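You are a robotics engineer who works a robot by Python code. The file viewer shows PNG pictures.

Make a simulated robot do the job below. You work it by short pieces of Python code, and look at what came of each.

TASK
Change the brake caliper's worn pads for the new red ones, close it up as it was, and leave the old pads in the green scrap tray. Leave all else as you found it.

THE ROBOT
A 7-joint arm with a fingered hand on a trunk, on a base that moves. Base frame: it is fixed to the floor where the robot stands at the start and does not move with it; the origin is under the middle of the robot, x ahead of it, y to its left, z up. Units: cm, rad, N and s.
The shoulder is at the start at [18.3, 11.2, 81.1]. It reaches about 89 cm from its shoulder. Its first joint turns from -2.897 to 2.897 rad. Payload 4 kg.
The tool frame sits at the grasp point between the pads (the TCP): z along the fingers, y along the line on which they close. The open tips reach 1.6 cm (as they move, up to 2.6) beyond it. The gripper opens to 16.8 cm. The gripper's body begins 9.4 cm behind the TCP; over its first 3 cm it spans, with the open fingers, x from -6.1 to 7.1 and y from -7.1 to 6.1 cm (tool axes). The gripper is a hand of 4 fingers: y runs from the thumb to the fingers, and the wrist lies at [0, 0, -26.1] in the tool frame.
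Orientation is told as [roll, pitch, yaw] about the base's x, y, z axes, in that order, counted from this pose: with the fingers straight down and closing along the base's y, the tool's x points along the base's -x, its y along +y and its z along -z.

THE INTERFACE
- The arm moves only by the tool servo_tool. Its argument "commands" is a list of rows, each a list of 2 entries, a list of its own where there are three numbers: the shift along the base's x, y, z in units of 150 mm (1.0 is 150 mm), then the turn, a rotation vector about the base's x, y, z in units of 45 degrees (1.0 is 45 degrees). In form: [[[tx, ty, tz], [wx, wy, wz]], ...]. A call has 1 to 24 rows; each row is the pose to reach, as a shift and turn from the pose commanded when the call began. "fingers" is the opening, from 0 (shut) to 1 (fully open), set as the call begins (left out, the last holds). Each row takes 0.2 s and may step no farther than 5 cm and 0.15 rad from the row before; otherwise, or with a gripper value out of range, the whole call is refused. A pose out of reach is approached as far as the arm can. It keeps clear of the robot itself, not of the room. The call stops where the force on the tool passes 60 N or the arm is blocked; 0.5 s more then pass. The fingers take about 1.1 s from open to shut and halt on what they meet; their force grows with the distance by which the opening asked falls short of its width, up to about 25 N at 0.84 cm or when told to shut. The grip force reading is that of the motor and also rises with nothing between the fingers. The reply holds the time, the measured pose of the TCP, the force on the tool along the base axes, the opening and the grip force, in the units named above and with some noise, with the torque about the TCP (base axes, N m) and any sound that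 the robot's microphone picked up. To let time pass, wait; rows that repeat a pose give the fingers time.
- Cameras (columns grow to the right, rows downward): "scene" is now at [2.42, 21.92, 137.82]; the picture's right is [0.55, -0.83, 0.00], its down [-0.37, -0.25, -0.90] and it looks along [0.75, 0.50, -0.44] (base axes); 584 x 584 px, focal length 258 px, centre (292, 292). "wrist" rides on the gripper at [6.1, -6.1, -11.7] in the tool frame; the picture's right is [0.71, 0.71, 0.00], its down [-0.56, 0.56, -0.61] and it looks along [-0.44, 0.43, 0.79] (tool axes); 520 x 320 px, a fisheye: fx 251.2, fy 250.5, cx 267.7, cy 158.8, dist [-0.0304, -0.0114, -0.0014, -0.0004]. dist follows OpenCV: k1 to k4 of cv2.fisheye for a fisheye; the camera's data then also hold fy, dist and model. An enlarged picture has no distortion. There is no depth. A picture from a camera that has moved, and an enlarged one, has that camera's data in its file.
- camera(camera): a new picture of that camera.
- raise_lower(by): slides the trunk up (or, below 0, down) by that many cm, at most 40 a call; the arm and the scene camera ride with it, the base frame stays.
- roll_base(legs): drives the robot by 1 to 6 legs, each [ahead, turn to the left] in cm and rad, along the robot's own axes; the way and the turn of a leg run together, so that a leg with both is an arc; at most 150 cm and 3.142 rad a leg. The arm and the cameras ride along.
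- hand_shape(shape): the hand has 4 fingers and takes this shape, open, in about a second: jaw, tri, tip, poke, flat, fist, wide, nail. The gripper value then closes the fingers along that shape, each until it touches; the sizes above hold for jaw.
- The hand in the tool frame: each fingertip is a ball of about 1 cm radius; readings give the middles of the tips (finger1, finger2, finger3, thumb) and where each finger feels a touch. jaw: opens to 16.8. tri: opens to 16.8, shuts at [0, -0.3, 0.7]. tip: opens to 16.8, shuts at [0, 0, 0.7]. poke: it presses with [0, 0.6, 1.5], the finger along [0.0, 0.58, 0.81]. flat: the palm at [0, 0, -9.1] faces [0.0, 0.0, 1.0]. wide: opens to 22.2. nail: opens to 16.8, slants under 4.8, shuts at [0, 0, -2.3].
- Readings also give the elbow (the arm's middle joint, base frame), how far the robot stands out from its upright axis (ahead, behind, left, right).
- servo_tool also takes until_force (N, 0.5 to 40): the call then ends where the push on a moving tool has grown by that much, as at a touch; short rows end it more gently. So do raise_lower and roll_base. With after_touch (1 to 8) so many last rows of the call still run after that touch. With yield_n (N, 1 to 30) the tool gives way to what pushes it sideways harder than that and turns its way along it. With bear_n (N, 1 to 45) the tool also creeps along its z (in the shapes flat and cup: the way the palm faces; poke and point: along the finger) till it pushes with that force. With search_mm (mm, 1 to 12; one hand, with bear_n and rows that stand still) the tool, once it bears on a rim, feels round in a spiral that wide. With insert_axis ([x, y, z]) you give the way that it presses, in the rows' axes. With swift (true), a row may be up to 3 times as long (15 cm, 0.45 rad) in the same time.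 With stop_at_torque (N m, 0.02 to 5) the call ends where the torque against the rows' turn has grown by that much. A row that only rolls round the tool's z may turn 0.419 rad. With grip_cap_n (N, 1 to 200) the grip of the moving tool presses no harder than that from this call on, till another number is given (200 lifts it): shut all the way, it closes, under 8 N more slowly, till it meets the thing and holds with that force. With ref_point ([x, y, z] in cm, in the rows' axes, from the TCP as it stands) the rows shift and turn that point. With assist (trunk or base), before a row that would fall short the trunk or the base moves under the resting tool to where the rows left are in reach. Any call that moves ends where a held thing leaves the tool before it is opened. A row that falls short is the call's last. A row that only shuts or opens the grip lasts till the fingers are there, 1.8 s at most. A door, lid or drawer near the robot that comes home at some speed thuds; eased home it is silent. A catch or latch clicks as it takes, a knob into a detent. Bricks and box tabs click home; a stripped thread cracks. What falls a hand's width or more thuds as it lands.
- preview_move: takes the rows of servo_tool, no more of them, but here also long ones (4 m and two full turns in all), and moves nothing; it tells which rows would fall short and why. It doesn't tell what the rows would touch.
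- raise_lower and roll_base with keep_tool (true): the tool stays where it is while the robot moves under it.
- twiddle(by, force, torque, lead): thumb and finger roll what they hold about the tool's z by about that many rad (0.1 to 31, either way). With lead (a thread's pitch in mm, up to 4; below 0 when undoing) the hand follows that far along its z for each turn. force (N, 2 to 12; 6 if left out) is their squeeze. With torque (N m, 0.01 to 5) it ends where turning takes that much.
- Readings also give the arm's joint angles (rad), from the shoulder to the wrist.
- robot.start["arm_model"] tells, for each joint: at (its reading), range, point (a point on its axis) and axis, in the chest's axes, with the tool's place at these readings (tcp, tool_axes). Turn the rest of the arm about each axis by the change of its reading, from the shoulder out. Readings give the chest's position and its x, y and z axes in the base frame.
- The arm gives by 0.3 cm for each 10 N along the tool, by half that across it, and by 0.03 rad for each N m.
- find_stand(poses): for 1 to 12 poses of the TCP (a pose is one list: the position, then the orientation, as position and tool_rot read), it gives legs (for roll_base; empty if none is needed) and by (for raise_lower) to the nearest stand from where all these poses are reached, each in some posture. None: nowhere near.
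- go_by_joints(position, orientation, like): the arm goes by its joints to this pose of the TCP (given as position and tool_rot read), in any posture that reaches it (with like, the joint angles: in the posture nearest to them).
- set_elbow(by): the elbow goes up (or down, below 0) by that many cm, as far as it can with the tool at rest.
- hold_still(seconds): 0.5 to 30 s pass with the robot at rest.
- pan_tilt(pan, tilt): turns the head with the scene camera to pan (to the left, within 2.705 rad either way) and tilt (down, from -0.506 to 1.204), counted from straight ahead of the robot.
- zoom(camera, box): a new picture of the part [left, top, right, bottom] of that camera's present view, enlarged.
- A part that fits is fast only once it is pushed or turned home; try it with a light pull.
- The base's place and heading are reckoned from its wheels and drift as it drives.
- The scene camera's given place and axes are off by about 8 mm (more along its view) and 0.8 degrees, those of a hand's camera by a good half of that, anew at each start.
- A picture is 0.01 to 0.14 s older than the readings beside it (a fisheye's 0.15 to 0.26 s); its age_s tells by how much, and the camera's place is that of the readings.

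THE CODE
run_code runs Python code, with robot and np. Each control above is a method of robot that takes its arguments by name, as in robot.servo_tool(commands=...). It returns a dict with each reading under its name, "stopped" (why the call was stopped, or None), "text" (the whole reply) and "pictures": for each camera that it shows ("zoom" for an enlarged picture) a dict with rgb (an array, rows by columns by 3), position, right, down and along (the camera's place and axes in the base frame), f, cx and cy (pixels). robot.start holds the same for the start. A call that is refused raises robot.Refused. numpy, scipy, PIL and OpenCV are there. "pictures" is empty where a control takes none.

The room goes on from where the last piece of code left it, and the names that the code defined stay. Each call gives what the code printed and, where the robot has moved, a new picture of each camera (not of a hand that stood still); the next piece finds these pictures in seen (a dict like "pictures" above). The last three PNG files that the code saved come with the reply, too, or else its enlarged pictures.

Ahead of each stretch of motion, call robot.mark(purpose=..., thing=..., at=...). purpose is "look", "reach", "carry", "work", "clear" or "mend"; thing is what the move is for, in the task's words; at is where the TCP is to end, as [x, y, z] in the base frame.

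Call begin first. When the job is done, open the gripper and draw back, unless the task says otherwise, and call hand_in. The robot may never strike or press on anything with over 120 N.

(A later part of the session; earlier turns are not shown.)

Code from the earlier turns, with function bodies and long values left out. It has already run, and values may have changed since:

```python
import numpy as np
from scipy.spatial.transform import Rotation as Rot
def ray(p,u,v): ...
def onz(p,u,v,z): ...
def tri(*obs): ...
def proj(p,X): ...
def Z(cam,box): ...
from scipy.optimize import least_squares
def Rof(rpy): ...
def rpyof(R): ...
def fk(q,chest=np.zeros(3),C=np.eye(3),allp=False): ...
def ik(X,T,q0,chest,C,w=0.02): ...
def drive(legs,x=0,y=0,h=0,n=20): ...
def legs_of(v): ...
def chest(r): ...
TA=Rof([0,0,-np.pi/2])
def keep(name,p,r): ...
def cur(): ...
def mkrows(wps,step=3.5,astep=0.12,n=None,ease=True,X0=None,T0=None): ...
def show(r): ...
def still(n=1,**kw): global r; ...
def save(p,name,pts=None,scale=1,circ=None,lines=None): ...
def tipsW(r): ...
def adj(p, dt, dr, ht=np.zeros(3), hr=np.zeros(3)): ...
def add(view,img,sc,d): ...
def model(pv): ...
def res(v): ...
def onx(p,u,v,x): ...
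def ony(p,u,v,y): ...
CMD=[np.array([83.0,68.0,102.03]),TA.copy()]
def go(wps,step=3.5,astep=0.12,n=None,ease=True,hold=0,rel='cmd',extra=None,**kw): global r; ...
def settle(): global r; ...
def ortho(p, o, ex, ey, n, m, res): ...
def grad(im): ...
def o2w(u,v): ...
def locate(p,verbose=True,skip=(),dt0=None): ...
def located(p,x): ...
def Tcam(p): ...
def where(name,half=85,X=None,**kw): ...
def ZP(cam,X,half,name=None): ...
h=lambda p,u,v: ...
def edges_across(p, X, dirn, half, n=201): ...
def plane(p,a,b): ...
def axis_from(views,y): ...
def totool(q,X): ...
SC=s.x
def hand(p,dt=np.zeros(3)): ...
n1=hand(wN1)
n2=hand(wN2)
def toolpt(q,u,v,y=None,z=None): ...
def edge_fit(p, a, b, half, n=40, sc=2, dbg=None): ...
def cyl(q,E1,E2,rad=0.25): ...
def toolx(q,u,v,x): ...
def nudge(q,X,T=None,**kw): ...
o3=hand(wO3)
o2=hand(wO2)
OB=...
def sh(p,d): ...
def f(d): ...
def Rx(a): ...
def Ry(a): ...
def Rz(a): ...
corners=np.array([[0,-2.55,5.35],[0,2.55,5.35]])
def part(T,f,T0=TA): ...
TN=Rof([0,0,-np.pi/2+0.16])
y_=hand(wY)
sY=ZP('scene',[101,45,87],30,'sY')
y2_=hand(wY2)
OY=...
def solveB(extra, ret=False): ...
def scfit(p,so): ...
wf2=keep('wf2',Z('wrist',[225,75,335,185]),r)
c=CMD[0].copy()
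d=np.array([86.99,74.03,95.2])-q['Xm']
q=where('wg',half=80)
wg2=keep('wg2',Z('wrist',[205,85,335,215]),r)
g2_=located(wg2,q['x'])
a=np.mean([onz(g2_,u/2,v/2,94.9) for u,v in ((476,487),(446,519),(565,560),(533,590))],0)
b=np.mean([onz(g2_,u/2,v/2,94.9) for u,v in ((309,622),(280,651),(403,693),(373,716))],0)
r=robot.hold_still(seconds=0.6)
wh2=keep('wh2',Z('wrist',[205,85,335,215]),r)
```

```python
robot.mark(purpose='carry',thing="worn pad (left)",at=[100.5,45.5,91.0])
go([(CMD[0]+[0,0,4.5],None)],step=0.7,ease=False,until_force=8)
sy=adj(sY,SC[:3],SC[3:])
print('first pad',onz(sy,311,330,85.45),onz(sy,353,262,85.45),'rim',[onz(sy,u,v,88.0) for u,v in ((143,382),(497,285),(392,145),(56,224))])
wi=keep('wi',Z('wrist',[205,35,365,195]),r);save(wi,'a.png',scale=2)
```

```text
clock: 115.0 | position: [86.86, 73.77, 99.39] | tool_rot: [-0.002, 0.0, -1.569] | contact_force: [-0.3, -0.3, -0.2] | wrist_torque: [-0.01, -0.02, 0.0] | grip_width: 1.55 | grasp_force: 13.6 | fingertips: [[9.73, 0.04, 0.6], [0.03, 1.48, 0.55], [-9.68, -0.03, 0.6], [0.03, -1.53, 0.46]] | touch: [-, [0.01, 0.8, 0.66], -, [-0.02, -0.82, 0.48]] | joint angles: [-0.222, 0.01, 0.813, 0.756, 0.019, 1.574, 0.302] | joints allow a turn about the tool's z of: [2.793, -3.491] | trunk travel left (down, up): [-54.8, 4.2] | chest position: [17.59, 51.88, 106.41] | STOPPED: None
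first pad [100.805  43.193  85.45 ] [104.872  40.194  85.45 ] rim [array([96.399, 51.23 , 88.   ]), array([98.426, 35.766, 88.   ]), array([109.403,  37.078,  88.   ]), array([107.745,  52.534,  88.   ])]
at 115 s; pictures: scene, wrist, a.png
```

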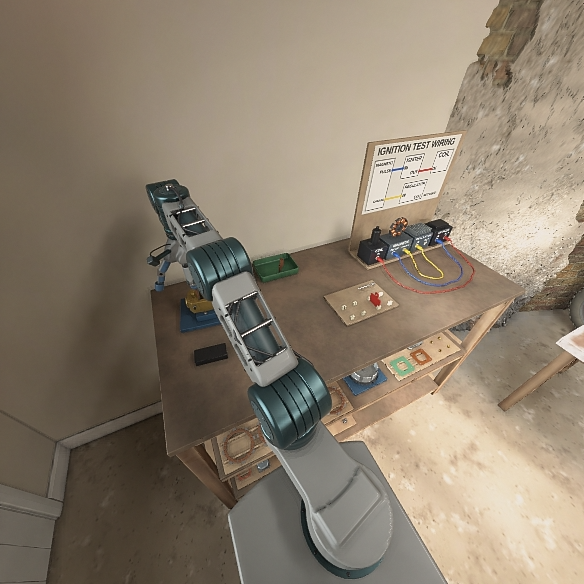

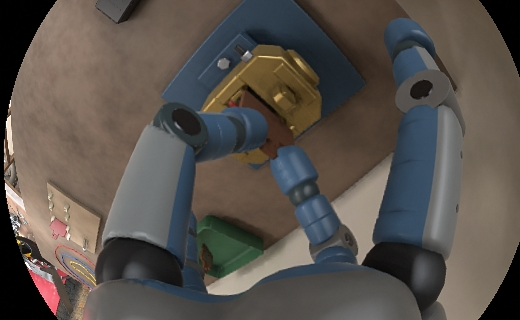

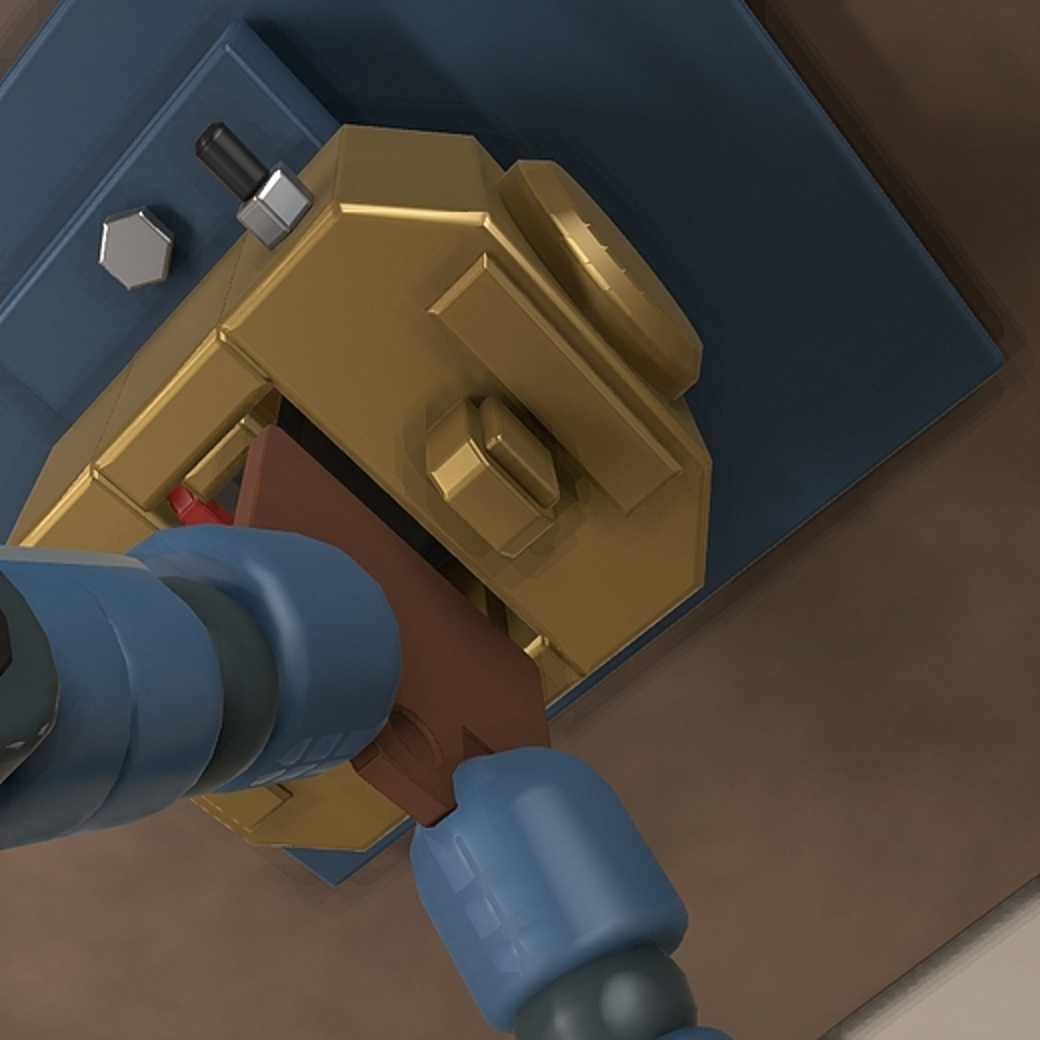

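```python
Tt=Rz(0.1)@Ry(-0.40)@TA
off=corners@Tt.T
Xt=np.array([102.4,47.2,0])-off.mean(0);Xt[2]=85.45-off[:,2].min()-0.25;print(Xt)
c=CMD[0]
wps=[(c+[0,0,2.4],None),([89.5,61,101.5],part(Tt,0.6)),(Xt+[-2,1.5,6.0],Tt),(Xt+[0,0,1.3],Tt)]
pv=robot.preview_move(commands=mkrows(wps,3.2,0.11,None,True,*CMD))['text'];print(pv);assert pv.startswith('every')
go(wps,3.2,0.11)
go([(CMD[0]+[0,0,-2.4],None)],step=0.3,ease=False,until_force=2.0)
wj=keep('wj',Z('wrist',[150,20,410,280]),r);save(wj,'a.png',scale=2)
```

```text
[100.327  46.992  91.121]
every row is in reach
fingertips at the last pose, as now bent (base frame): [[99.6, 56.7, 91.9], [102.0, 47.1, 92.4], [101.6, 37.3, 91.9], [99.2, 46.8, 91.3]]
clock: 118.5 | position: [100.44, 46.79, 92.24] | tool_rot: [0.401, 0.002, -1.477] | contact_force: [0.7, 0.4, 0.0] | wrist_torque: [0.05, 0.03, 0.01] | grip_width: 1.55 | grasp_force: 13.9 | fingertips: [[9.73, 0.04, 0.6], [0.03, 1.48, 0.55], [-9.68, -0.03, 0.6], [-0.05, -1.41, 0.54]] | touch: [-, [-0.05, 0.79, 0.46], -, [-0.06, -0.79, 0.51]] | joint angles: [-0.295, 0.74, 1.302, 0.155, -0.585, 1.272, 0.168] | joints allow a turn about the tool's z of: [3.142, -3.316] | trunk travel left (down, up): [-54.8, 4.2] | chest position: [17.61, 51.97, 106.15] | STOPPED: None
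clock: 120.3 | position: [100.34, 46.83, 91.16] | tool_rot: [0.402, 0.0, -1.478] | contact_force: [0.2, 0.2, 0.9] | wrist_torque: [0.04, 0.0, -0.01] | grip_width: 1.55 | grasp_force: 13.8 | fingertips: [[9.73, 0.04, 0.6], [0.03, 1.48, 0.55], [-9.68, -0.03, 0.6], [-0.05, -1.41, 0.54]] | touch: [-, [-0.02, 0.91, 0.54], -, [-0.03, -0.7, 0.54]] | joint angles: [-0.377, 0.824, 1.257, 0.288, -0.454, 1.194, 0.03] | joints allow a turn about the tool's z of: [3.142, -3.142] | trunk travel left (down, up): [-54.3, 4.7] | chest position: [17.58, 51.98, 106.13] | stopped in row 7: the force on the tool changed by as much as was asked; the commanded pose now lies on the row's line, as far along as the tool got | STOPPED: stopped in row 7: the force on the tool changed by as much as was asked; the commanded pose now lies on the row's line, as far along as the tool got
at 120 s; pictures: scene, wrist, a.png
```

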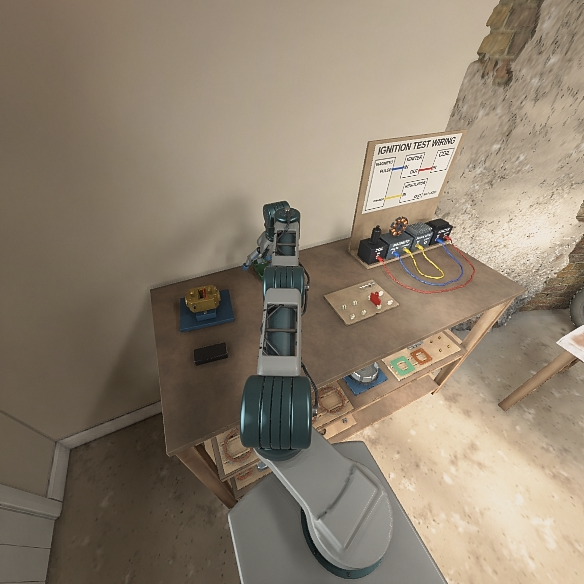

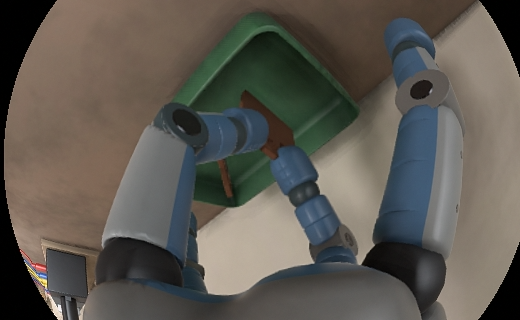

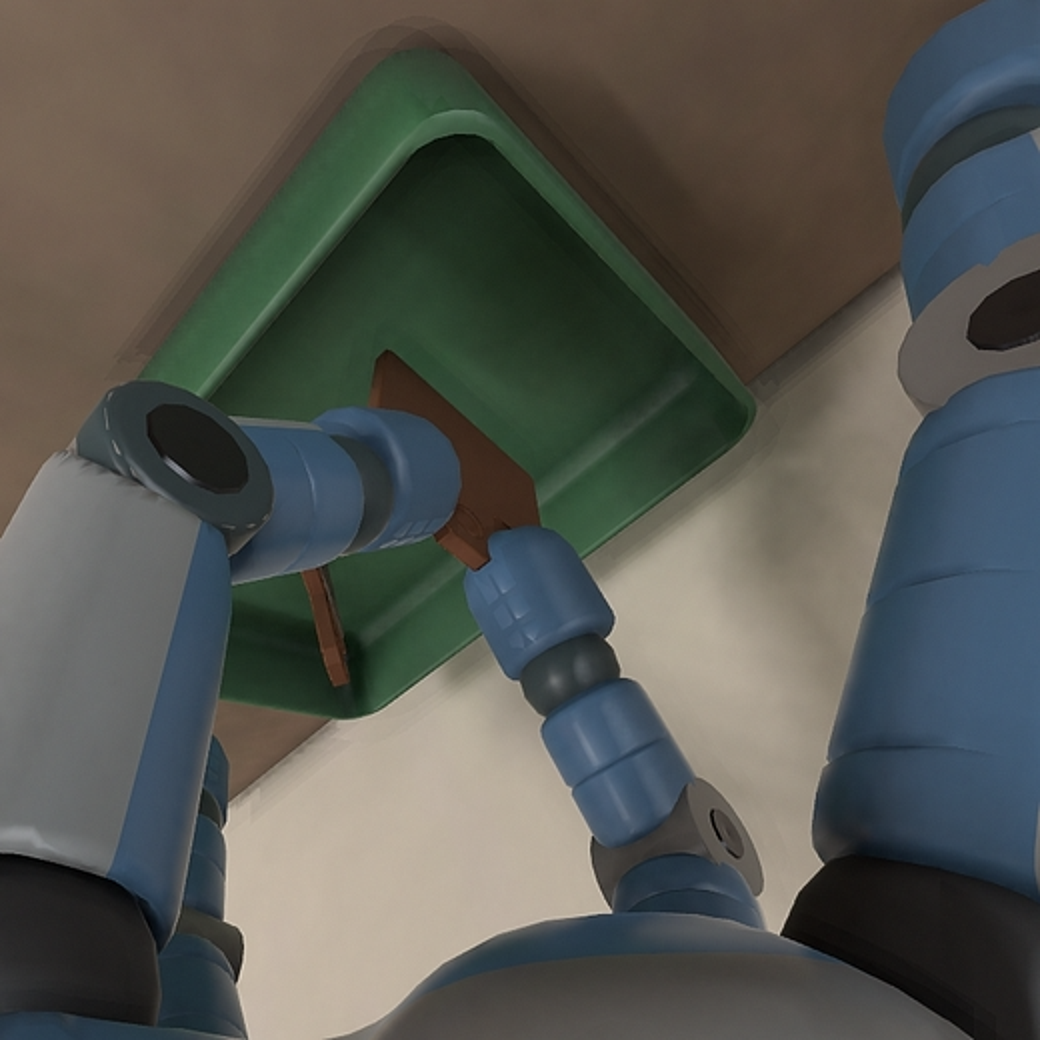

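```python
c=CMD[0]
wps=[(c+[0.1,-1.1,-0.2],None),(c+[0.2,-2.2,-0.6],None)]
pv=robot.preview_move(commands=mkrows(wps,0.55,0.11,None,False,*CMD))['text'];print(pv);assert pv.startswith('every')
go(wps,0.55,ease=False,until_force=7)
wk=keep('wk',Z('wrist',[150,20,410,280]),r);save(wk,'a.png',scale=1)
robot.mark(purpose='clear',thing="worn pad (left)",at=[97,44,96])
still(1,fingers=0.24)
wl=keep('wl',Z('wrist',[150,20,410,280]),r);save(wl,'b.png',scale=1)
```

```text
every row is in reach
fingertips at the last pose, as now bent (base frame): [[99.8, 54.5, 90.1], [102.2, 44.9, 90.6], [101.8, 35.1, 90.1], [99.5, 44.6, 89.5]]
clock: 121.8 | position: [100.64, 44.62, 90.67] | tool_rot: [0.402, 0.0, -1.478] | contact_force: [0.3, -1.3, 2.9] | wrist_torque: [0.01, -0.02, -0.01] | grip_width: 1.55 | grasp_force: 13.5 | fingertips: [[9.73, 0.04, 0.6], [0.03, 1.48, 0.55], [-9.68, -0.03, 0.6], [-0.05, -1.41, 0.54]] | touch: [-, [-0.04, 0.86, 0.59], -, [0.03, -0.88, 0.62]] | joint angles: [-0.291, 0.757, 1.258, 0.286, -0.475, 1.192, 0.031] | joints allow a turn about the tool's z of: [3.142, -3.142] | trunk travel left (down, up): [-54.3, 4.7] | chest position: [17.63, 51.91, 105.55] | STOPPED: None
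clock: 123.3 | position: [100.73, 44.78, 90.55] | tool_rot: [0.402, 0.0, -1.478] | contact_force: [-0.1, 0.2, 0.1] | mean force: [0.03, -0.33, 0.97] | wrist_torque: [-0.03, -0.03, -0.01] | grip_width: 4.08 | grasp_force: 0.1 | fingertips: [[12.48, -0.02, -1.16], [-0.02, 2.88, 0.65], [-12.34, 0.01, -1.24], [-0.02, -2.97, 0.65]] | joint angles: [-0.297, 0.761, 1.26, 0.284, -0.473, 1.192, 0.03] | joints allow a turn about the tool's z of: [3.142, -3.142] | trunk travel left (down, up): [-54.3, 4.7] | chest position: [17.65, 51.92, 105.55] | STOPPED: None
at 123 s; pictures: scene, wrist, a.png, b.png
```

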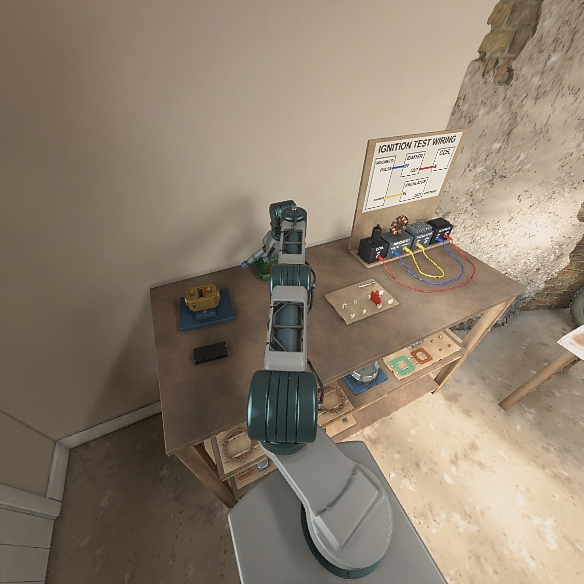

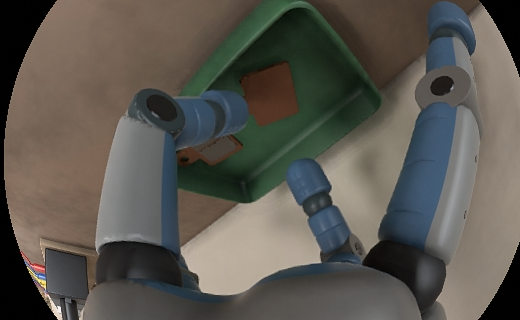

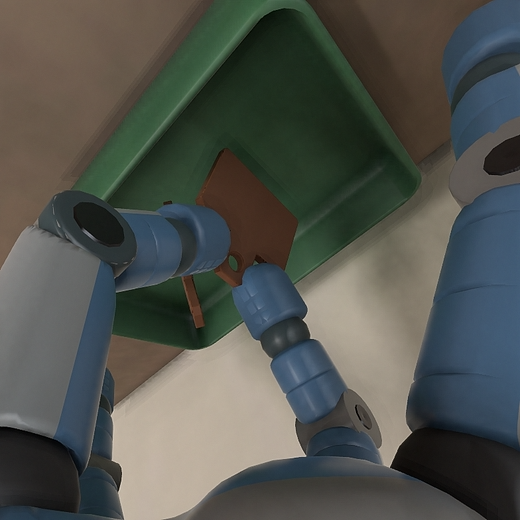

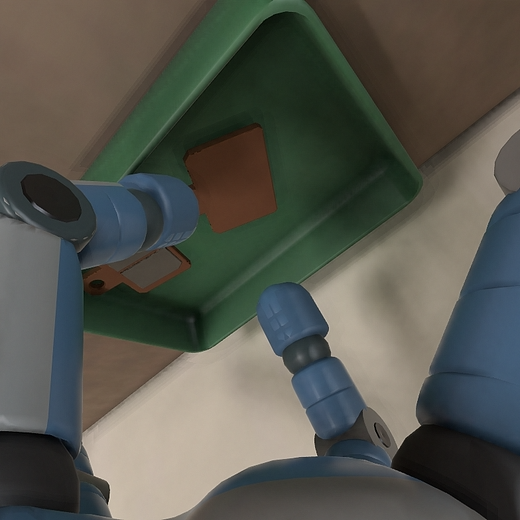

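```python
c=CMD[0]
wps=[(c+[-2.4,-0.3,4.5],None),([86,32,98.5],part(TN,0.7,CMD[1])),([74.5,18.5,96.5],TN),([72.15,16.55,93.0],TN)]
pv=robot.preview_move(commands=mkrows(wps,4.0,0.12,None,True,*CMD))['text'];print(pv);assert pv.startswith('every')
robot.mark(purpose='reach',thing="new red pad (left)",at=[72.1,16.5,91.0])
go(wps,4.0,0.12,fingers=0.165)
settle()
wm=keep('wm',Z('wrist',[205,55,335,185]),r);m_=hand(wm);print(m_['Xm'],rpyof(m_['Tm']))
save(wm,'a.png',scale=2)
sm=ZP('scene',[101,45,87],30,'sm');save(sm,'b.png')
```

```text
every row is in reach
fingertips at the last pose, as now bent (base frame): [[70.2, 28.9, 94.2], [75.1, 17.1, 92.4], [74.2, 4.5, 94.2], [69.3, 16.2, 92.3]]
clock: 126.7 | position: [71.98, 16.65, 92.96] | tool_rot: [0.003, 0.005, -1.407] | contact_force: [0.3, 0.5, 0.6] | wrist_torque: [0.02, 0.0, 0.0] | grip_width: 2.86 | grasp_force: 0.0 | fingertips: [[12.48, -0.02, -1.16], [0.03, 2.32, 0.68], [-12.4, 0.06, -1.27], [0.0, -2.35, 0.66]] | joint angles: [-0.01, 1.129, 1.051, 0.524, -1.086, 1.566, -0.084] | joints allow a turn about the tool's z of: [5.236, -3.316] | trunk travel left (down, up): [-54.3, 4.7] | chest position: [17.65, 51.92, 105.55] | STOPPED: None
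clock: 127.2 | position: [71.98, 16.63, 93.01] | tool_rot: [0.001, 0.005, -1.407] | contact_force: [-0.8, 0.5, -0.1] | mean force: [0.24, 0.02, -0.16] | wrist_torque: [0.02, -0.02, -0.01] | grip_width: 2.86 | grasp_force: 0.1 | fingertips: [[12.48, -0.02, -1.16], [0.03, 2.32, 0.68], [-12.4, 0.06, -1.27], [0.0, -2.35, 0.66]] | joint angles: [-0.009, 1.126, 1.051, 0.524, -1.084, 1.567, -0.084] | trunk travel left (down, up): [-54.3, 4.7] | chest position: [17.65, 51.91, 105.55] | STOPPED: None
[72.084 16.767 93.301] [ 0.002  0.004 -1.408]
at 127 s; pictures: scene, wrist, a.png, b.png
```

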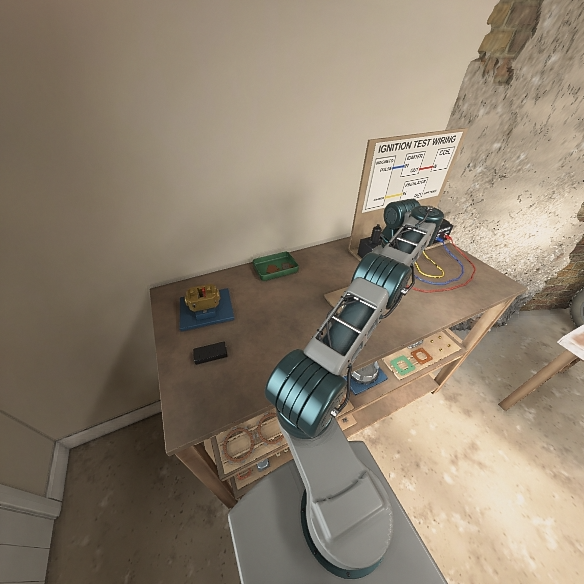

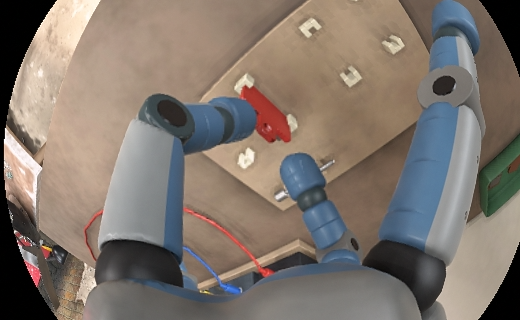

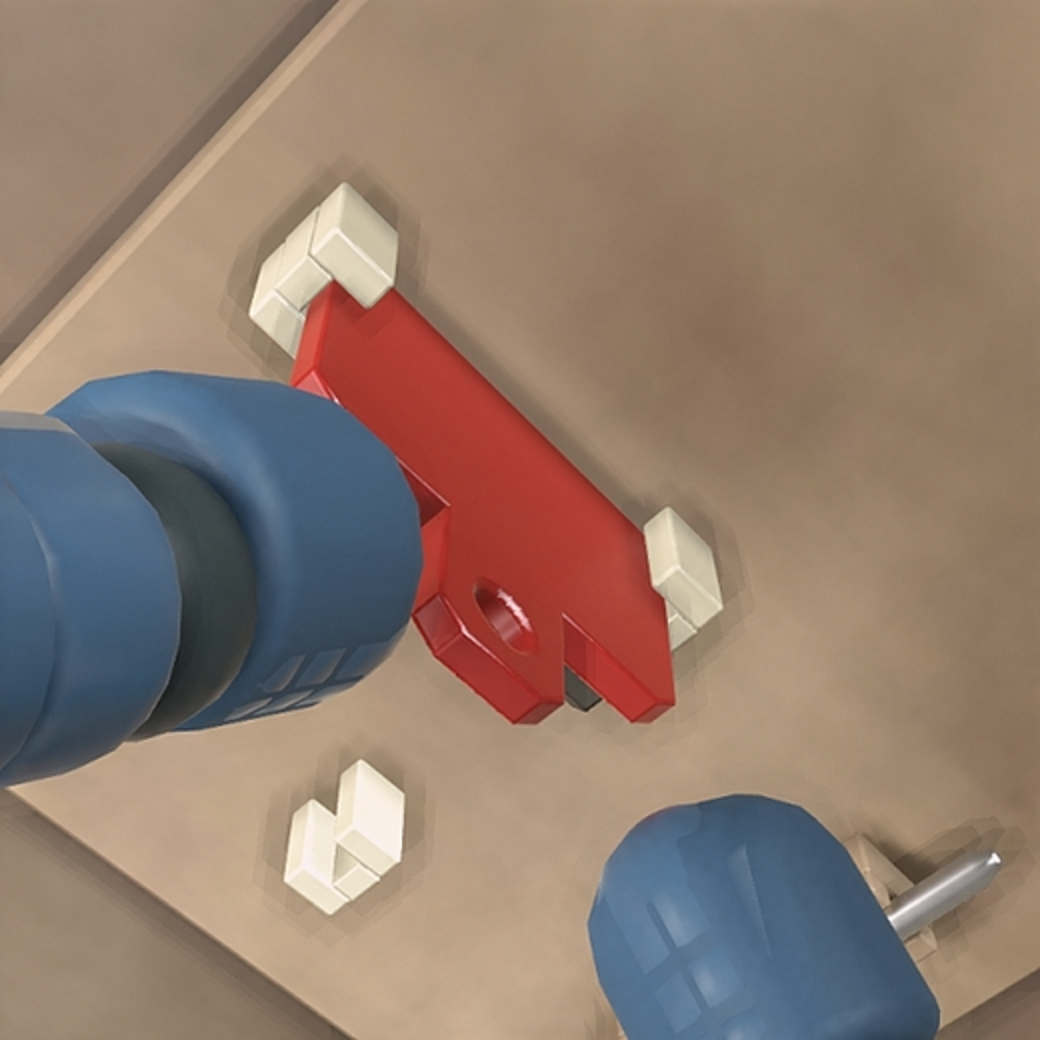

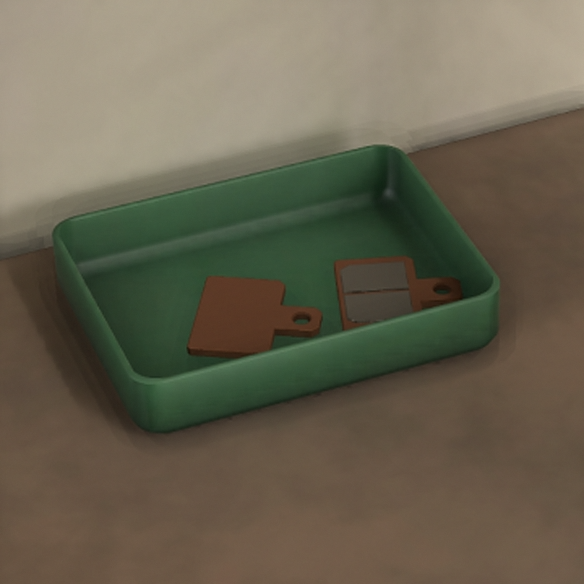

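```python
OY2=dict(eL1=(476,787),eL4=(444,824),eL2=(569,887),eL3=(532,922),eL5=(545,935),eL6=(584,902),sL4=(551,826),sL5=(423,668),sL3=(621,986),sL6=(659,960),stLb=(603,755),stLb2=(686,862),stLf=(247,301),stLf2=(131,421),holeL=(510,793))
OM=dict(eL1=(461,629),eL4=(437,657),eL2=(541,697),eL3=(515,722),eL5=(533,724),eL6=(561,703),sL4=(565,613),sL5=(449,503),sL3=(648,722),sL6=(674,702),stLb=(668,507),stLb2=(722,607),stLf=(345,183),stLf2=(262,263),holeL=(506,617),stRb=(361,759),stRb2=(404,794))
def solveB2(groups):
    # groups: list of lists of (picture,picks) that share one pose; last is the reference
    def f(v,ret=False):
        D=np.r_[v,np.zeros(3)].reshape(-1,3);T={}
        for i,gp in enumerate(groups):
            for p,dd in gp:
                ps=sh(p,D[i])
                for k,uv in dd.items(): T.setdefault(k,[]).append((ps,uv[0]/2,uv[1]/2,i))
        out=[];pts={}
        for k in sorted(T):
            if len({o[3] for o in T[k]})<2: continue
            X,_=tri(*[o[:3] for o in T[k]]);pts[k]=X
            for p,u,v_,_ in T[k]: out+=list(proj(p,X)[0]-[u,v_])
        return pts if ret else np.r_[out,((D-D.mean(0))/0.1).ravel()]
    s=least_squares(f,np.zeros(3*(len(groups)-1)),loss='soft_l1');print(s.x.reshape(-1,3),np.abs(s.fun).mean());return f(s.x,True)
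GN=[(p,{k:v[0][1:] for k,v in OB.items() if v[0][0] is p}) for p in (n1,n2)];GO=[(p,{k:v[1][1:] for k,v in OB.items() if v[1][0] is p}) for p in (o3,o2)]
B3=solveB2([GN,GO,[(y_,{k:v for k,v in OY.items() if k[:2]!='eL'}),(y2_,OY2)],[(m_,OM)]])
for k in OM: print(k,B3[k],totool(m_,B3[k]))
earL=np.mean([B3[k] for k in ('eL1','eL2','eL3','eL4')],0);eT=totool(m_,earL);print(earL,eT)
```

```text
[[-0.137  0.021  0.182]
 [-0.225 -0.007  0.062]
 [-0.128 -0.15   0.21 ]] 0.5074888514231373
eL1 [71.563 16.58  91.083] [-0.111 -0.55   2.216]
eL4 [71.614 16.284 91.2  ] [-0.41  -0.548  2.098]
eL2 [72.507 16.78  91.197] [-0.065  0.414  2.105]
eL3 [72.579 16.452 91.221] [-0.4    0.432  2.08 ]
eL5 [72.863 16.476 90.926] [-0.425  0.716  2.375]
eL6 [72.794 16.821 90.958] [-0.073  0.704  2.345]
sL4 [72.815 16.879 89.46 ] [-0.025  0.73   3.843]
sL5 [71.263 16.649 89.306] [-0.002 -0.839  3.993]
sL3 [74.541 16.77  89.131] [-0.414  2.415  4.174]
sL6 [74.533 17.106 89.079] [-0.081  2.461  4.227]
stLb [74.069 17.585 86.057] [0.454 2.074 7.251]
stLb2 [74.779 17.722 87.397] [0.48  2.799 5.913]
stLf [69.084 16.854 85.915] [ 0.538 -2.965  7.382]
stLf2 [69.273 15.593 85.812] [-0.737 -2.982  7.479]
holeL [72.013 16.749 90.436] [-0.019 -0.08   2.865]
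stRb [74.832 12.563 86.008] [-4.626  2.014  7.277]
stRb2 [75.576 12.68  86.022] [-4.63   2.767  7.266]
[72.066 16.524 91.175] [-0.247 -0.063  2.125]
at 127 s; pictures: none, as the robot has not moved
```

```python
wps=[(CMD[0]+m_['Tm']@np.array([-0.25,-0.06,0.9]),None),(CMD[0]+m_['Tm']@np.array([-0.25,-0.06,1.87]),None)]
pv=robot.preview_move(commands=mkrows(wps,0.5,0.12,None,False,*CMD))['text'];print(pv);assert pv.startswith('every')
go(wps,step=0.5,ease=False,until_force=2.0)
settle()
wn=keep('wn',Z('wrist',[225,85,335,195]),r);n_=hand(wn);print(n_['Xm'],totool(n_,earL))
save(wn,'a.png',scale=2,pts=[B3[k] for k in OM])
```

```text
every row is in reach
fingertips at the last pose, as now bent (base frame): [[70.2, 28.6, 92.3], [74.6, 16.8, 90.4], [74.2, 4.2, 92.4], [69.9, 16.0, 90.5]]
clock: 128.4 | position: [72.09, 16.38, 91.02] | tool_rot: [0.001, 0.005, -1.407] | contact_force: [0.4, 0.5, -0.4] | wrist_torque: [-0.01, 0.02, -0.02] | grip_width: 2.86 | grasp_force: 0.1 | fingertips: [[12.48, -0.02, -1.16], [0.03, 2.32, 0.68], [-12.4, 0.06, -1.27], [0.0, -2.35, 0.66]] | joint angles: [-0.031, 1.155, 1.127, 0.449, -1.096, 1.567, -0.079] | joints allow a turn about the tool's z of: [5.236, -3.316] | trunk travel left (down, up): [-54.3, 4.7] | chest position: [17.65, 51.91, 105.55] | STOPPED: None
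clock: 128.9 | position: [72.1, 16.4, 91.05] | tool_rot: [0.001, 0.005, -1.407] | contact_force: [0.1, 0.2, 0.3] | mean force: [0.13, 0.01, 0.38] | wrist_torque: [0.0, 0.01, -0.02] | grip_width: 2.86 | grasp_force: 0.1 | fingertips: [[12.48, -0.02, -1.16], [0.03, 2.32, 0.68], [-12.4, 0.06, -1.27], [0.0, -2.35, 0.66]] | joint angles: [-0.031, 1.155, 1.126, 0.449, -1.096, 1.567, -0.077] | trunk travel left (down, up): [-54.3, 4.7] | chest position: [17.65, 51.91, 105.55] | STOPPED: None
[72.193 16.487 91.327] [ 0.057 -0.119  0.152]
at 129 s; pictures: scene, wrist, a.png
```

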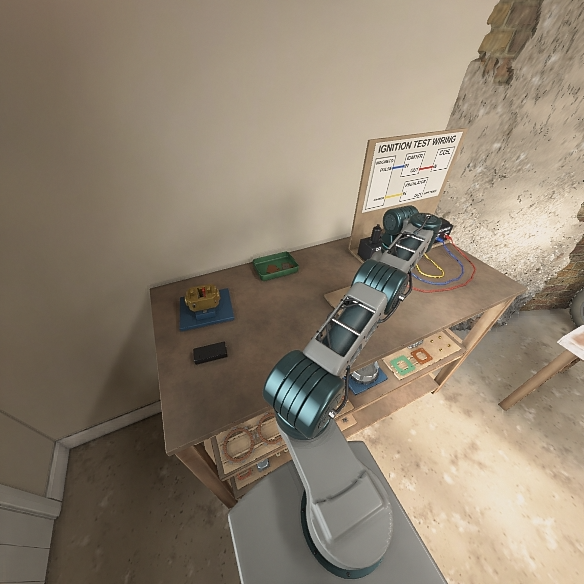

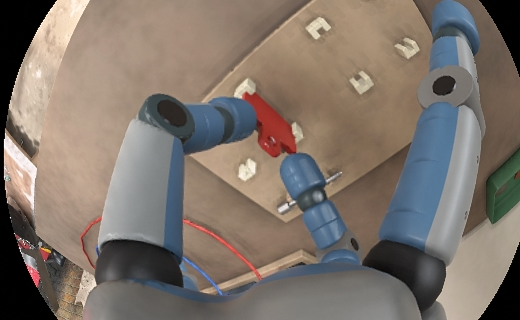

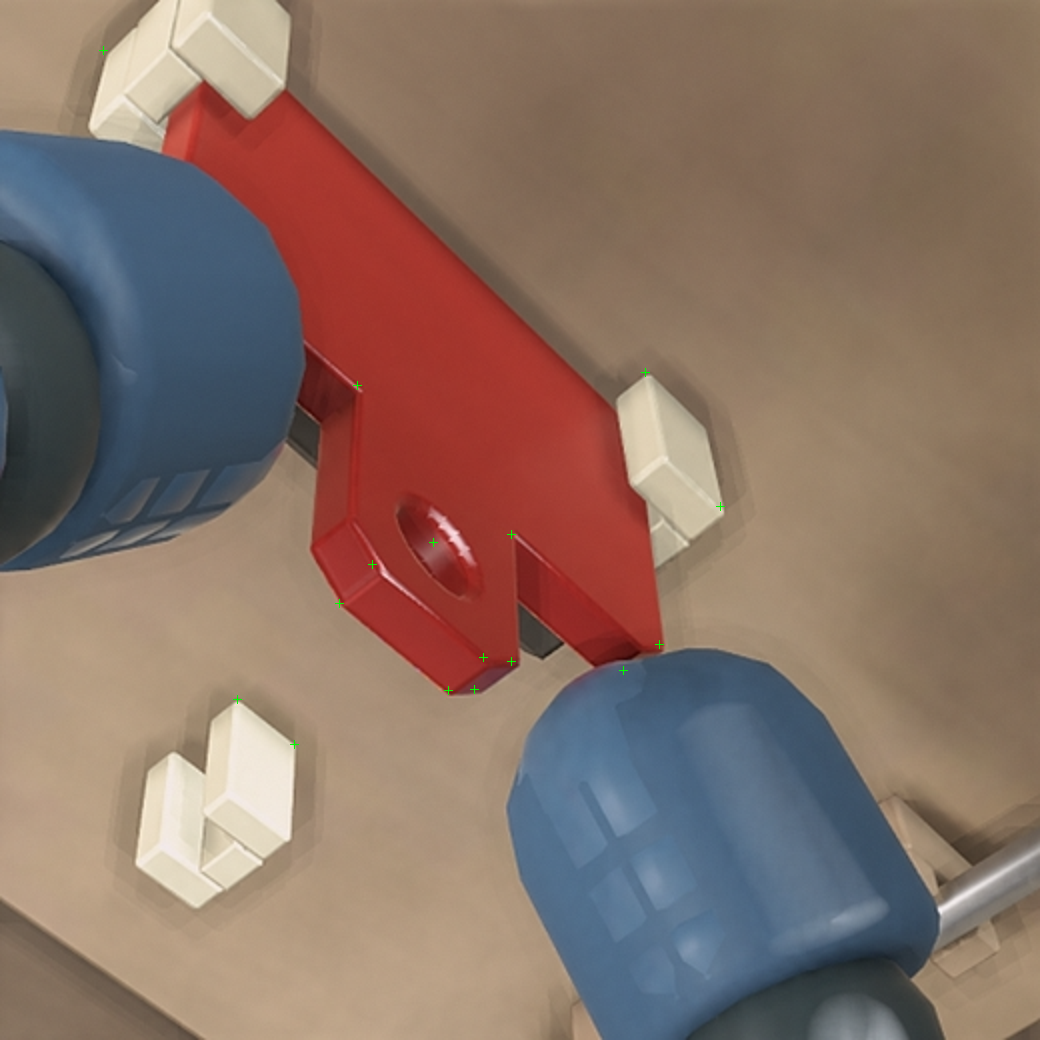

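```python
still(1,fingers=0.0,grip_cap_n=16)
r=robot.hold_still(seconds=0.6);show(r)
assert r['grasp_force']>10
robot.mark(purpose='carry',thing="new red pad (left)",at=[86.9,73.9,94.95])
go([(CMD[0]+[0,0,2.6],None)],step=0.65,ease=False,until_force=8)
wo=keep('wo',Z('wrist',[225,75,335,185]),r);save(wo,'a.png',scale=2)
c=CMD[0]
wps=[(c+[0.3,0.5,4.5],None),([77,40,102],part(TA,0.5,CMD[1])),([85.5,69,102.2],TA),([86.9,73.9,101.2],TA),([86.9,73.9,99.4],TA)]
print(robot.preview_move(commands=mkrows(wps,3.7,0.12,None,True,*CMD))['text'])
```

```text
clock: 130.4 | position: [72.1, 16.4, 91.02] | tool_rot: [0.001, 0.005, -1.407] | contact_force: [0.4, -0.3, -0.3] | mean force: [-0.02, -0.33, 0.36] | wrist_torque: [0.01, -0.01, 0.03] | grip_width: 1.27 | grasp_force: 16.7 | fingertips: [[11.35, 0.1, -0.43], [-0.04, 1.4, 0.61], [-11.44, 0.03, -0.45], [0.02, -1.51, 0.56]] | touch: [-, [-0.06, 0.67, 0.68], -, [0.09, -0.92, 0.65]] | joint angles: [-0.031, 1.157, 1.127, 0.447, -1.096, 1.567, -0.079] | joints allow a turn about the tool's z of: [5.236, -3.316] | trunk travel left (down, up): [-54.3, 4.7] | chest position: [17.65, 51.91, 105.55] | STOPPED: None
clock: 131.0 | position: [72.1, 16.4, 91.02] | tool_rot: [0.001, 0.005, -1.407] | contact_force: [0.0, 0.5, 0.5] | mean force: [0.1, -0.07, -0.13] | wrist_torque: [-0.02, 0.01, 0.04] | grip_width: 1.28 | grasp_force: 16.2 | fingertips: [[10.32, -0.04, 0.25], [-0.04, 1.4, 0.61], [-10.19, 0.03, 0.3], [0.02, -1.51, 0.56]] | touch: [-, [-0.03, 0.69, 0.57], -, [0.12, -0.96, 0.59]] | joint angles: [-0.031, 1.157, 1.127, 0.447, -1.096, 1.567, -0.079] | trunk travel left (down, up): [-54.3, 4.7] | chest position: [17.65, 51.91, 105.55] | STOPPED: None
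clock: 132.7 | position: [72.41, 16.28, 93.41] | tool_rot: [0.001, 0.005, -1.407] | contact_force: [-0.2, 0.3, 0.0] | wrist_torque: [0.01, -0.02, 0.0] | grip_width: 0.01 | grasp_force: 0.0 | fingertips: [[12.25, -0.05, -1.19], [-0.04, 0.88, 0.71], [-12.17, -0.01, -1.24], [0.08, -1.07, 0.63]] | joint angles: [0.023, 1.087, 1.033, 0.541, -1.061, 1.567, -0.099] | joints allow a turn about the tool's z of: [5.236, -3.316] | trunk travel left (down, up): [-54.1, 4.9] | chest position: [17.65, 51.91, 105.55] | stopped in row 4: the held thing left the tool; the commanded pose is now the measured one | STOPPED: stopped in row 4: the held thing left the tool; the commanded pose is now the measured one
every row is in reach
fingertips at the last pose, as now bent (base frame): [[86.8, 86.3, 100.6], [87.6, 74.0, 98.7], [86.8, 61.8, 100.6], [85.8, 74.0, 98.8]]
at 133 s; pictures: scene, wrist, a.png
```

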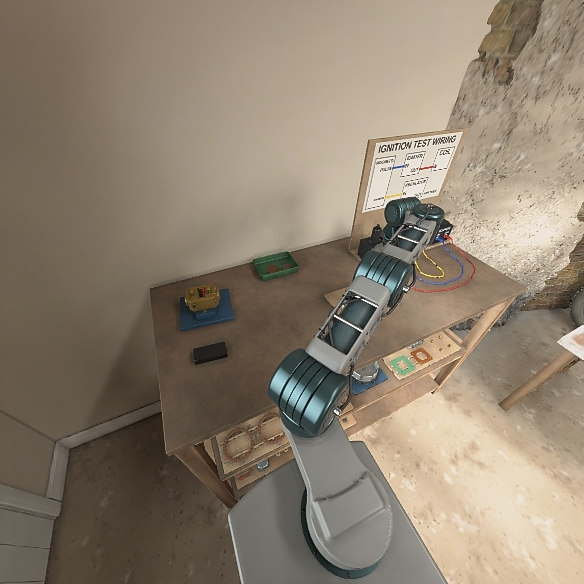

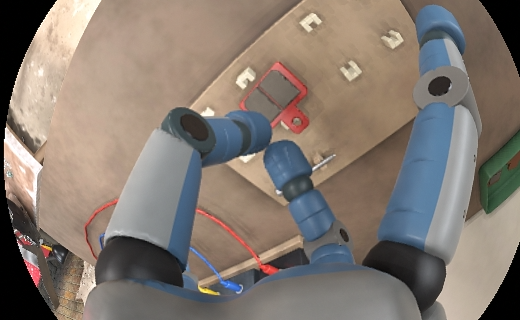

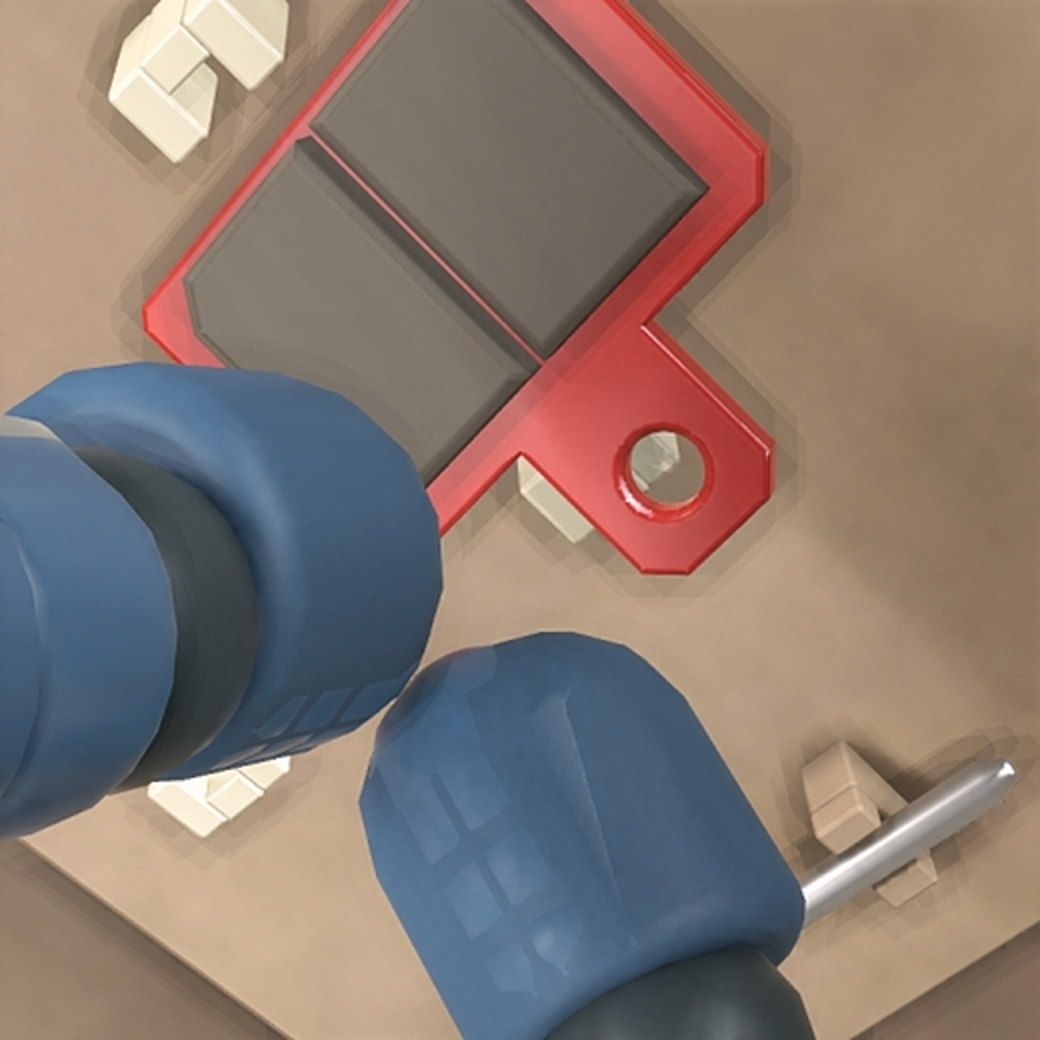

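```python
settle()
wp=keep('wp',Z('wrist',[228,52,318,142]),r);p_=hand(wp);print(p_['Xm'])
save(wp,'a.png',scale=2)
wp2=keep('wp2',Z('wrist',[180,0,400,220]),r);p2_=hand(wp2)
save(wp2,'b.png',scale=2,pts=[B3[k] for k in B3 if k[:2] in ('st','fL','fR','bF')])
```

```text
clock: 133.2 | position: [72.39, 16.27, 93.42] | tool_rot: [0.001, 0.005, -1.407] | contact_force: [0.1, 0.2, 0.2] | mean force: [0.14, 0.27, 0.18] | wrist_torque: [0.02, -0.01, 0.0] | grip_width: 0.0 | grasp_force: 16.2 | fingertips: [[12.1, -0.08, -0.95], [-0.06, 0.57, 0.6], [-11.95, 0.0, -0.86], [-0.03, -0.78, 0.67]] | joint angles: [0.023, 1.087, 1.033, 0.541, -1.061, 1.567, -0.099] | trunk travel left (down, up): [-54.1, 4.9] | chest position: [17.65, 51.91, 105.55] | STOPPED: None
[72.44  16.474 93.564]
at 133 s; pictures: scene, wrist, a.png, b.png
```

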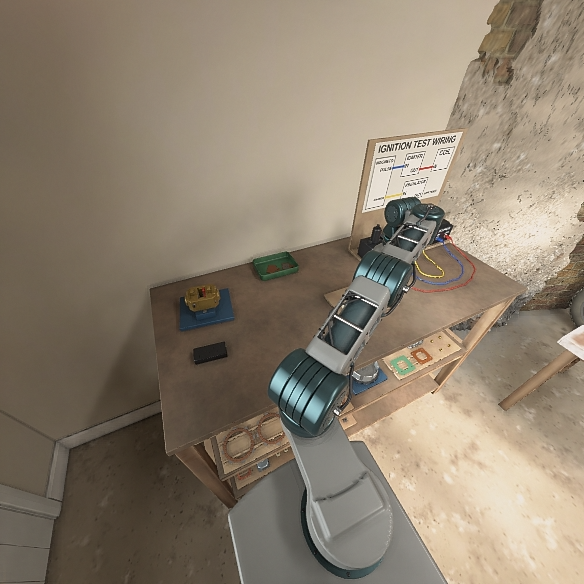

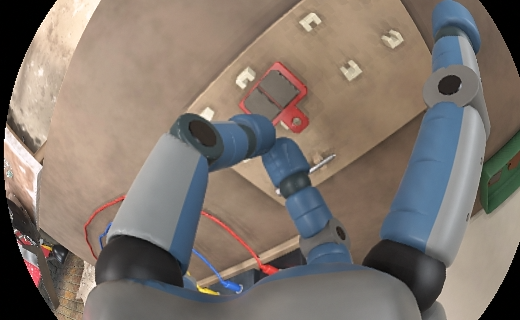

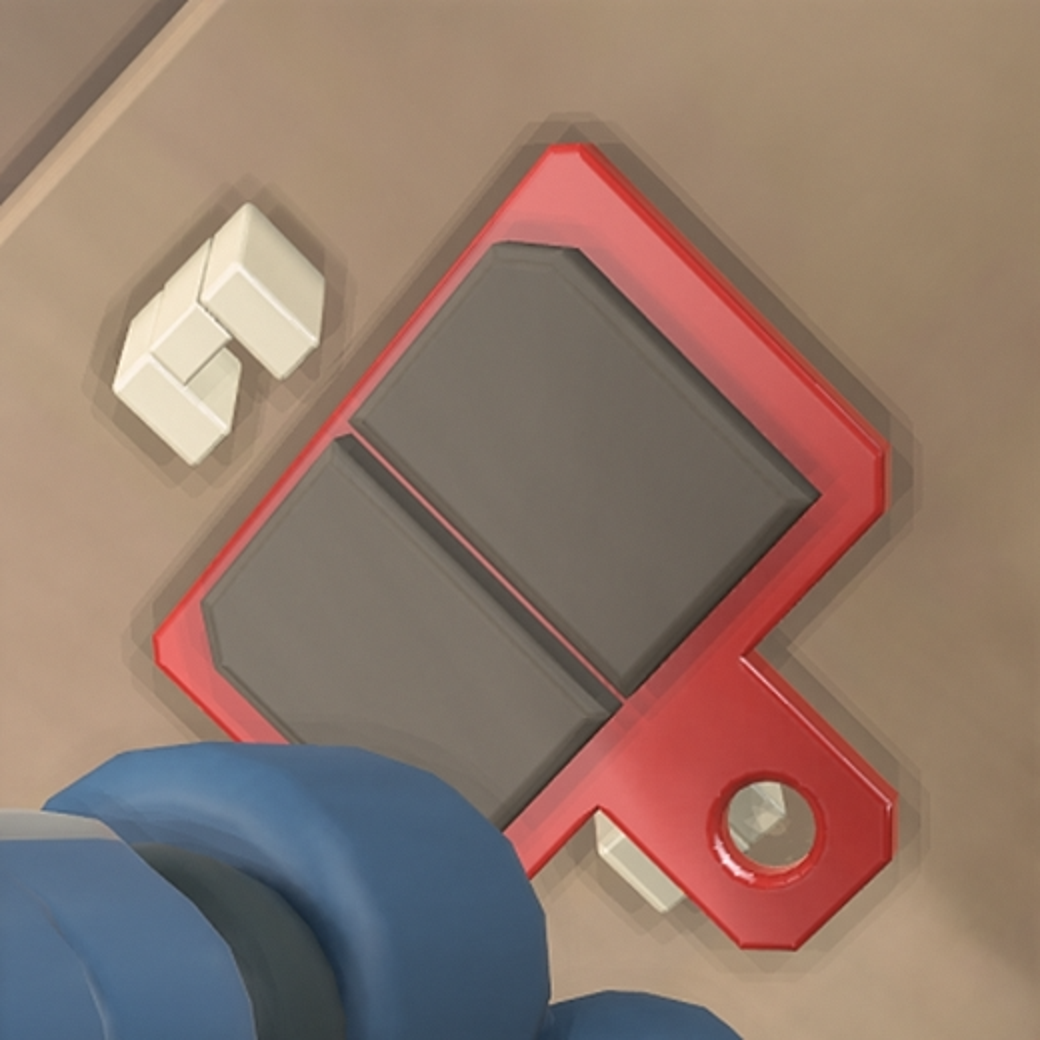

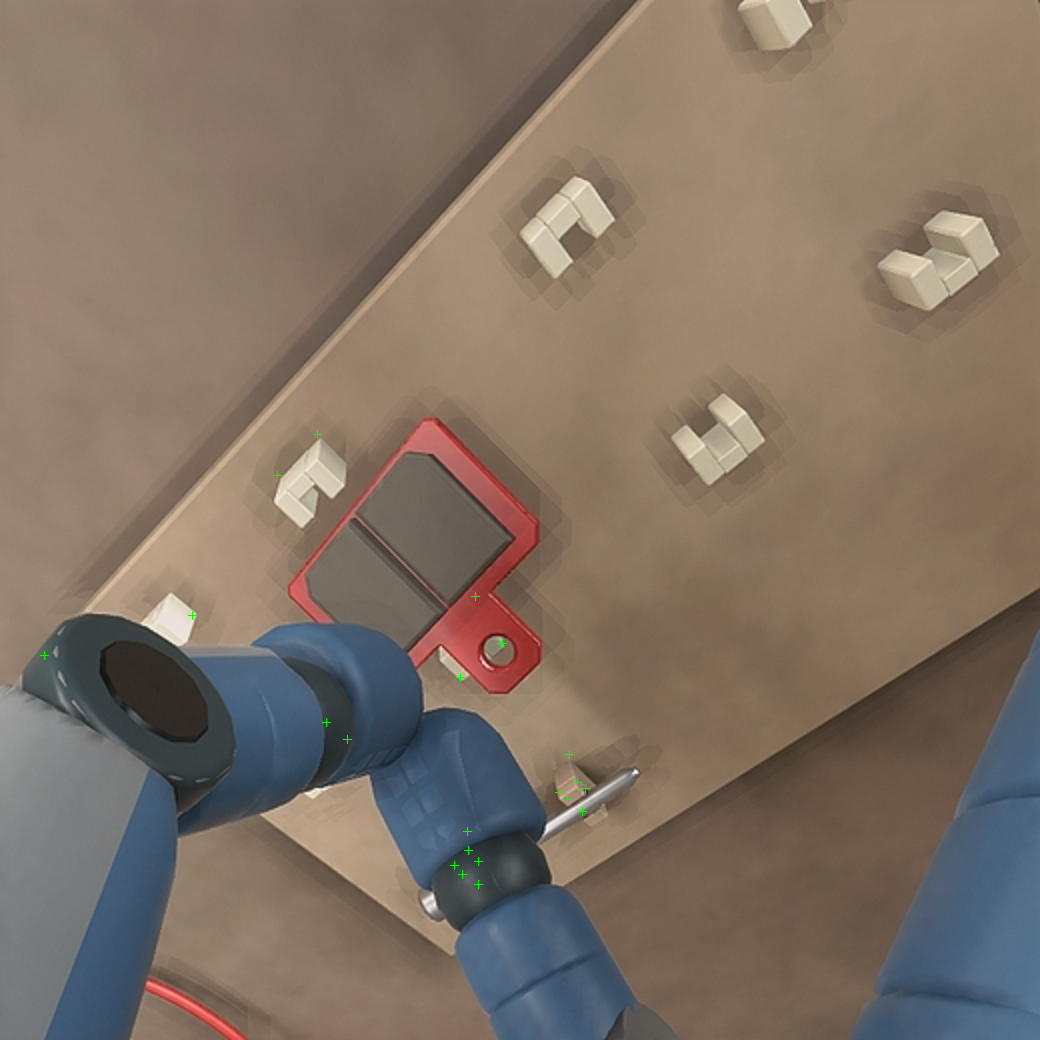

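```python
def padpts(H,HT,hh,cb=0.2,cs=0.3,ce=0.3,W=2.5,we=0.8):
    return dict(b1=(W-cb,0),b2=(W,cb),b3=(-W+cb,0),b4=(-W,cb),s1=(W,H-cs),s2=(W-cs,H),s3=(-W,H-cs),s4=(-W+cs,H),eb1=(we,H),eb2=(-we,H),e1=(we,HT-ce),e2=(we-ce,HT),e3=(-we+ce,HT),e4=(-we,HT-ce),hole=(0,hh))
pk=dict(b1=(553,149),b2=(585,149),b3=(155,637),b4=(158,666),s1=(884,451),s2=(882,513),eb1=(745,656),eb2=(598,807),e1=(894,802),e2=(892,859),e3=(794,948),e4=(742,947),hole=(765,830))
# pose offset of this view from the stand and fork points
cp=[(p_,'stLf',(247,202)),(p_,'stLf2',(132,320)),(p2_,'fL_base',(573,760)),(p2_,'stRf',(195,620))]
s=least_squares(lambda d:np.r_[np.concatenate([proj(sh(p,d),B3[k])[0]-np.array(uv)/2 for p,k,uv in cp]),d/0.1],np.zeros(3),loss='soft_l1');dP=s.x;print(dP)
pp=sh(p_,dP)
def f(v,ret=False):
    Rm=Rot.from_rotvec(v[3:6]).as_matrix()@np.array([[0,1,0],[1,0,0],[0,0,-1.]]).T;pts=padpts(*v[6:12])
    W_={k:v[:3]+Rm@np.array([a,h_,0]) for k,(a,h_) in pts.items()}
    if ret: return W_,Rm
    out=np.concatenate([proj(pp,W_[k])[0]-np.array(uv)/2 for k,uv in pk.items()])
    low=[(W_[k]+0.4*Rm[:,2])[2]-85.95 for k in ('b1','b3')]
    return np.r_[out,np.array(low)/0.1,(v[7]-5.05)/0.1]
s=least_squares(f,[70.5,17,86.3,0,-0.4,0.1,3.35,5.05,4.25,0.2,0.3,0.3]);Wp,Rm=f(s.x,True);print(s.x,np.abs(s.fun).mean());print(Rm)
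for k,v in Wp.items(): print(k,v)
print('incline',np.degrees(np.arcsin(Rm[2,1])),'width-axis slope',np.degrees(np.arcsin(Rm[2,0])),'yaw of ear dir',np.arctan2(Rm[1,1],Rm[0,1]))
print({k:B3[k] for k in B3 if k[:2]=='st'})
PD=s.x[6:12]
```

```text
[-0.03  -0.058 -0.045]
[70.547 16.606 86.355  0.044 -0.376  0.253  3.361  5.168  4.368  0.157  0.298  0.29 ] 0.35549490373986614
[[-0.253  0.899  0.358]
 [ 0.968  0.236  0.089]
 [-0.004  0.369 -0.93 ]]
b1 [69.955 18.873 86.345]
b2 [70.056 19.062 86.402]
b3 [71.139 14.339 86.364]
b4 [71.32  14.224 86.423]
s1 [72.669 19.749 87.474]
s2 [73.012 19.531 87.585]
s3 [73.932 14.911 87.494]
s4 [74.125 15.27  87.603]
eb1 [73.367 18.175 87.591]
eb2 [73.771 16.627 87.597]
e1 [74.73  18.533 88.15 ]
e2 [75.064 18.321 88.258]
e3 [75.322 17.334 88.262]
e4 [75.134 16.985 88.156]
hole [74.473 17.638 87.965]
incline 21.633609198282258 width-axis slope -0.2353572781847063 yaw of ear dir 0.2570811953074993
{'stLb': array([74.069, 17.585, 86.057]), 'stLb2': array([74.779, 17.722, 87.397]), 'stLb3': array([74.978, 16.46 , 87.368]), 'stLf': array([69.084, 16.854, 85.915]), 'stLf2': array([69.273, 15.593, 85.812]), 'stRb': array([74.832, 12.563, 86.008]), 'stRb2': array([75.576, 12.68 , 86.022]), 'stRf': array([70.568, 11.925, 86.061])}
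at 133 s; pictures: none, as the robot has not moved
```

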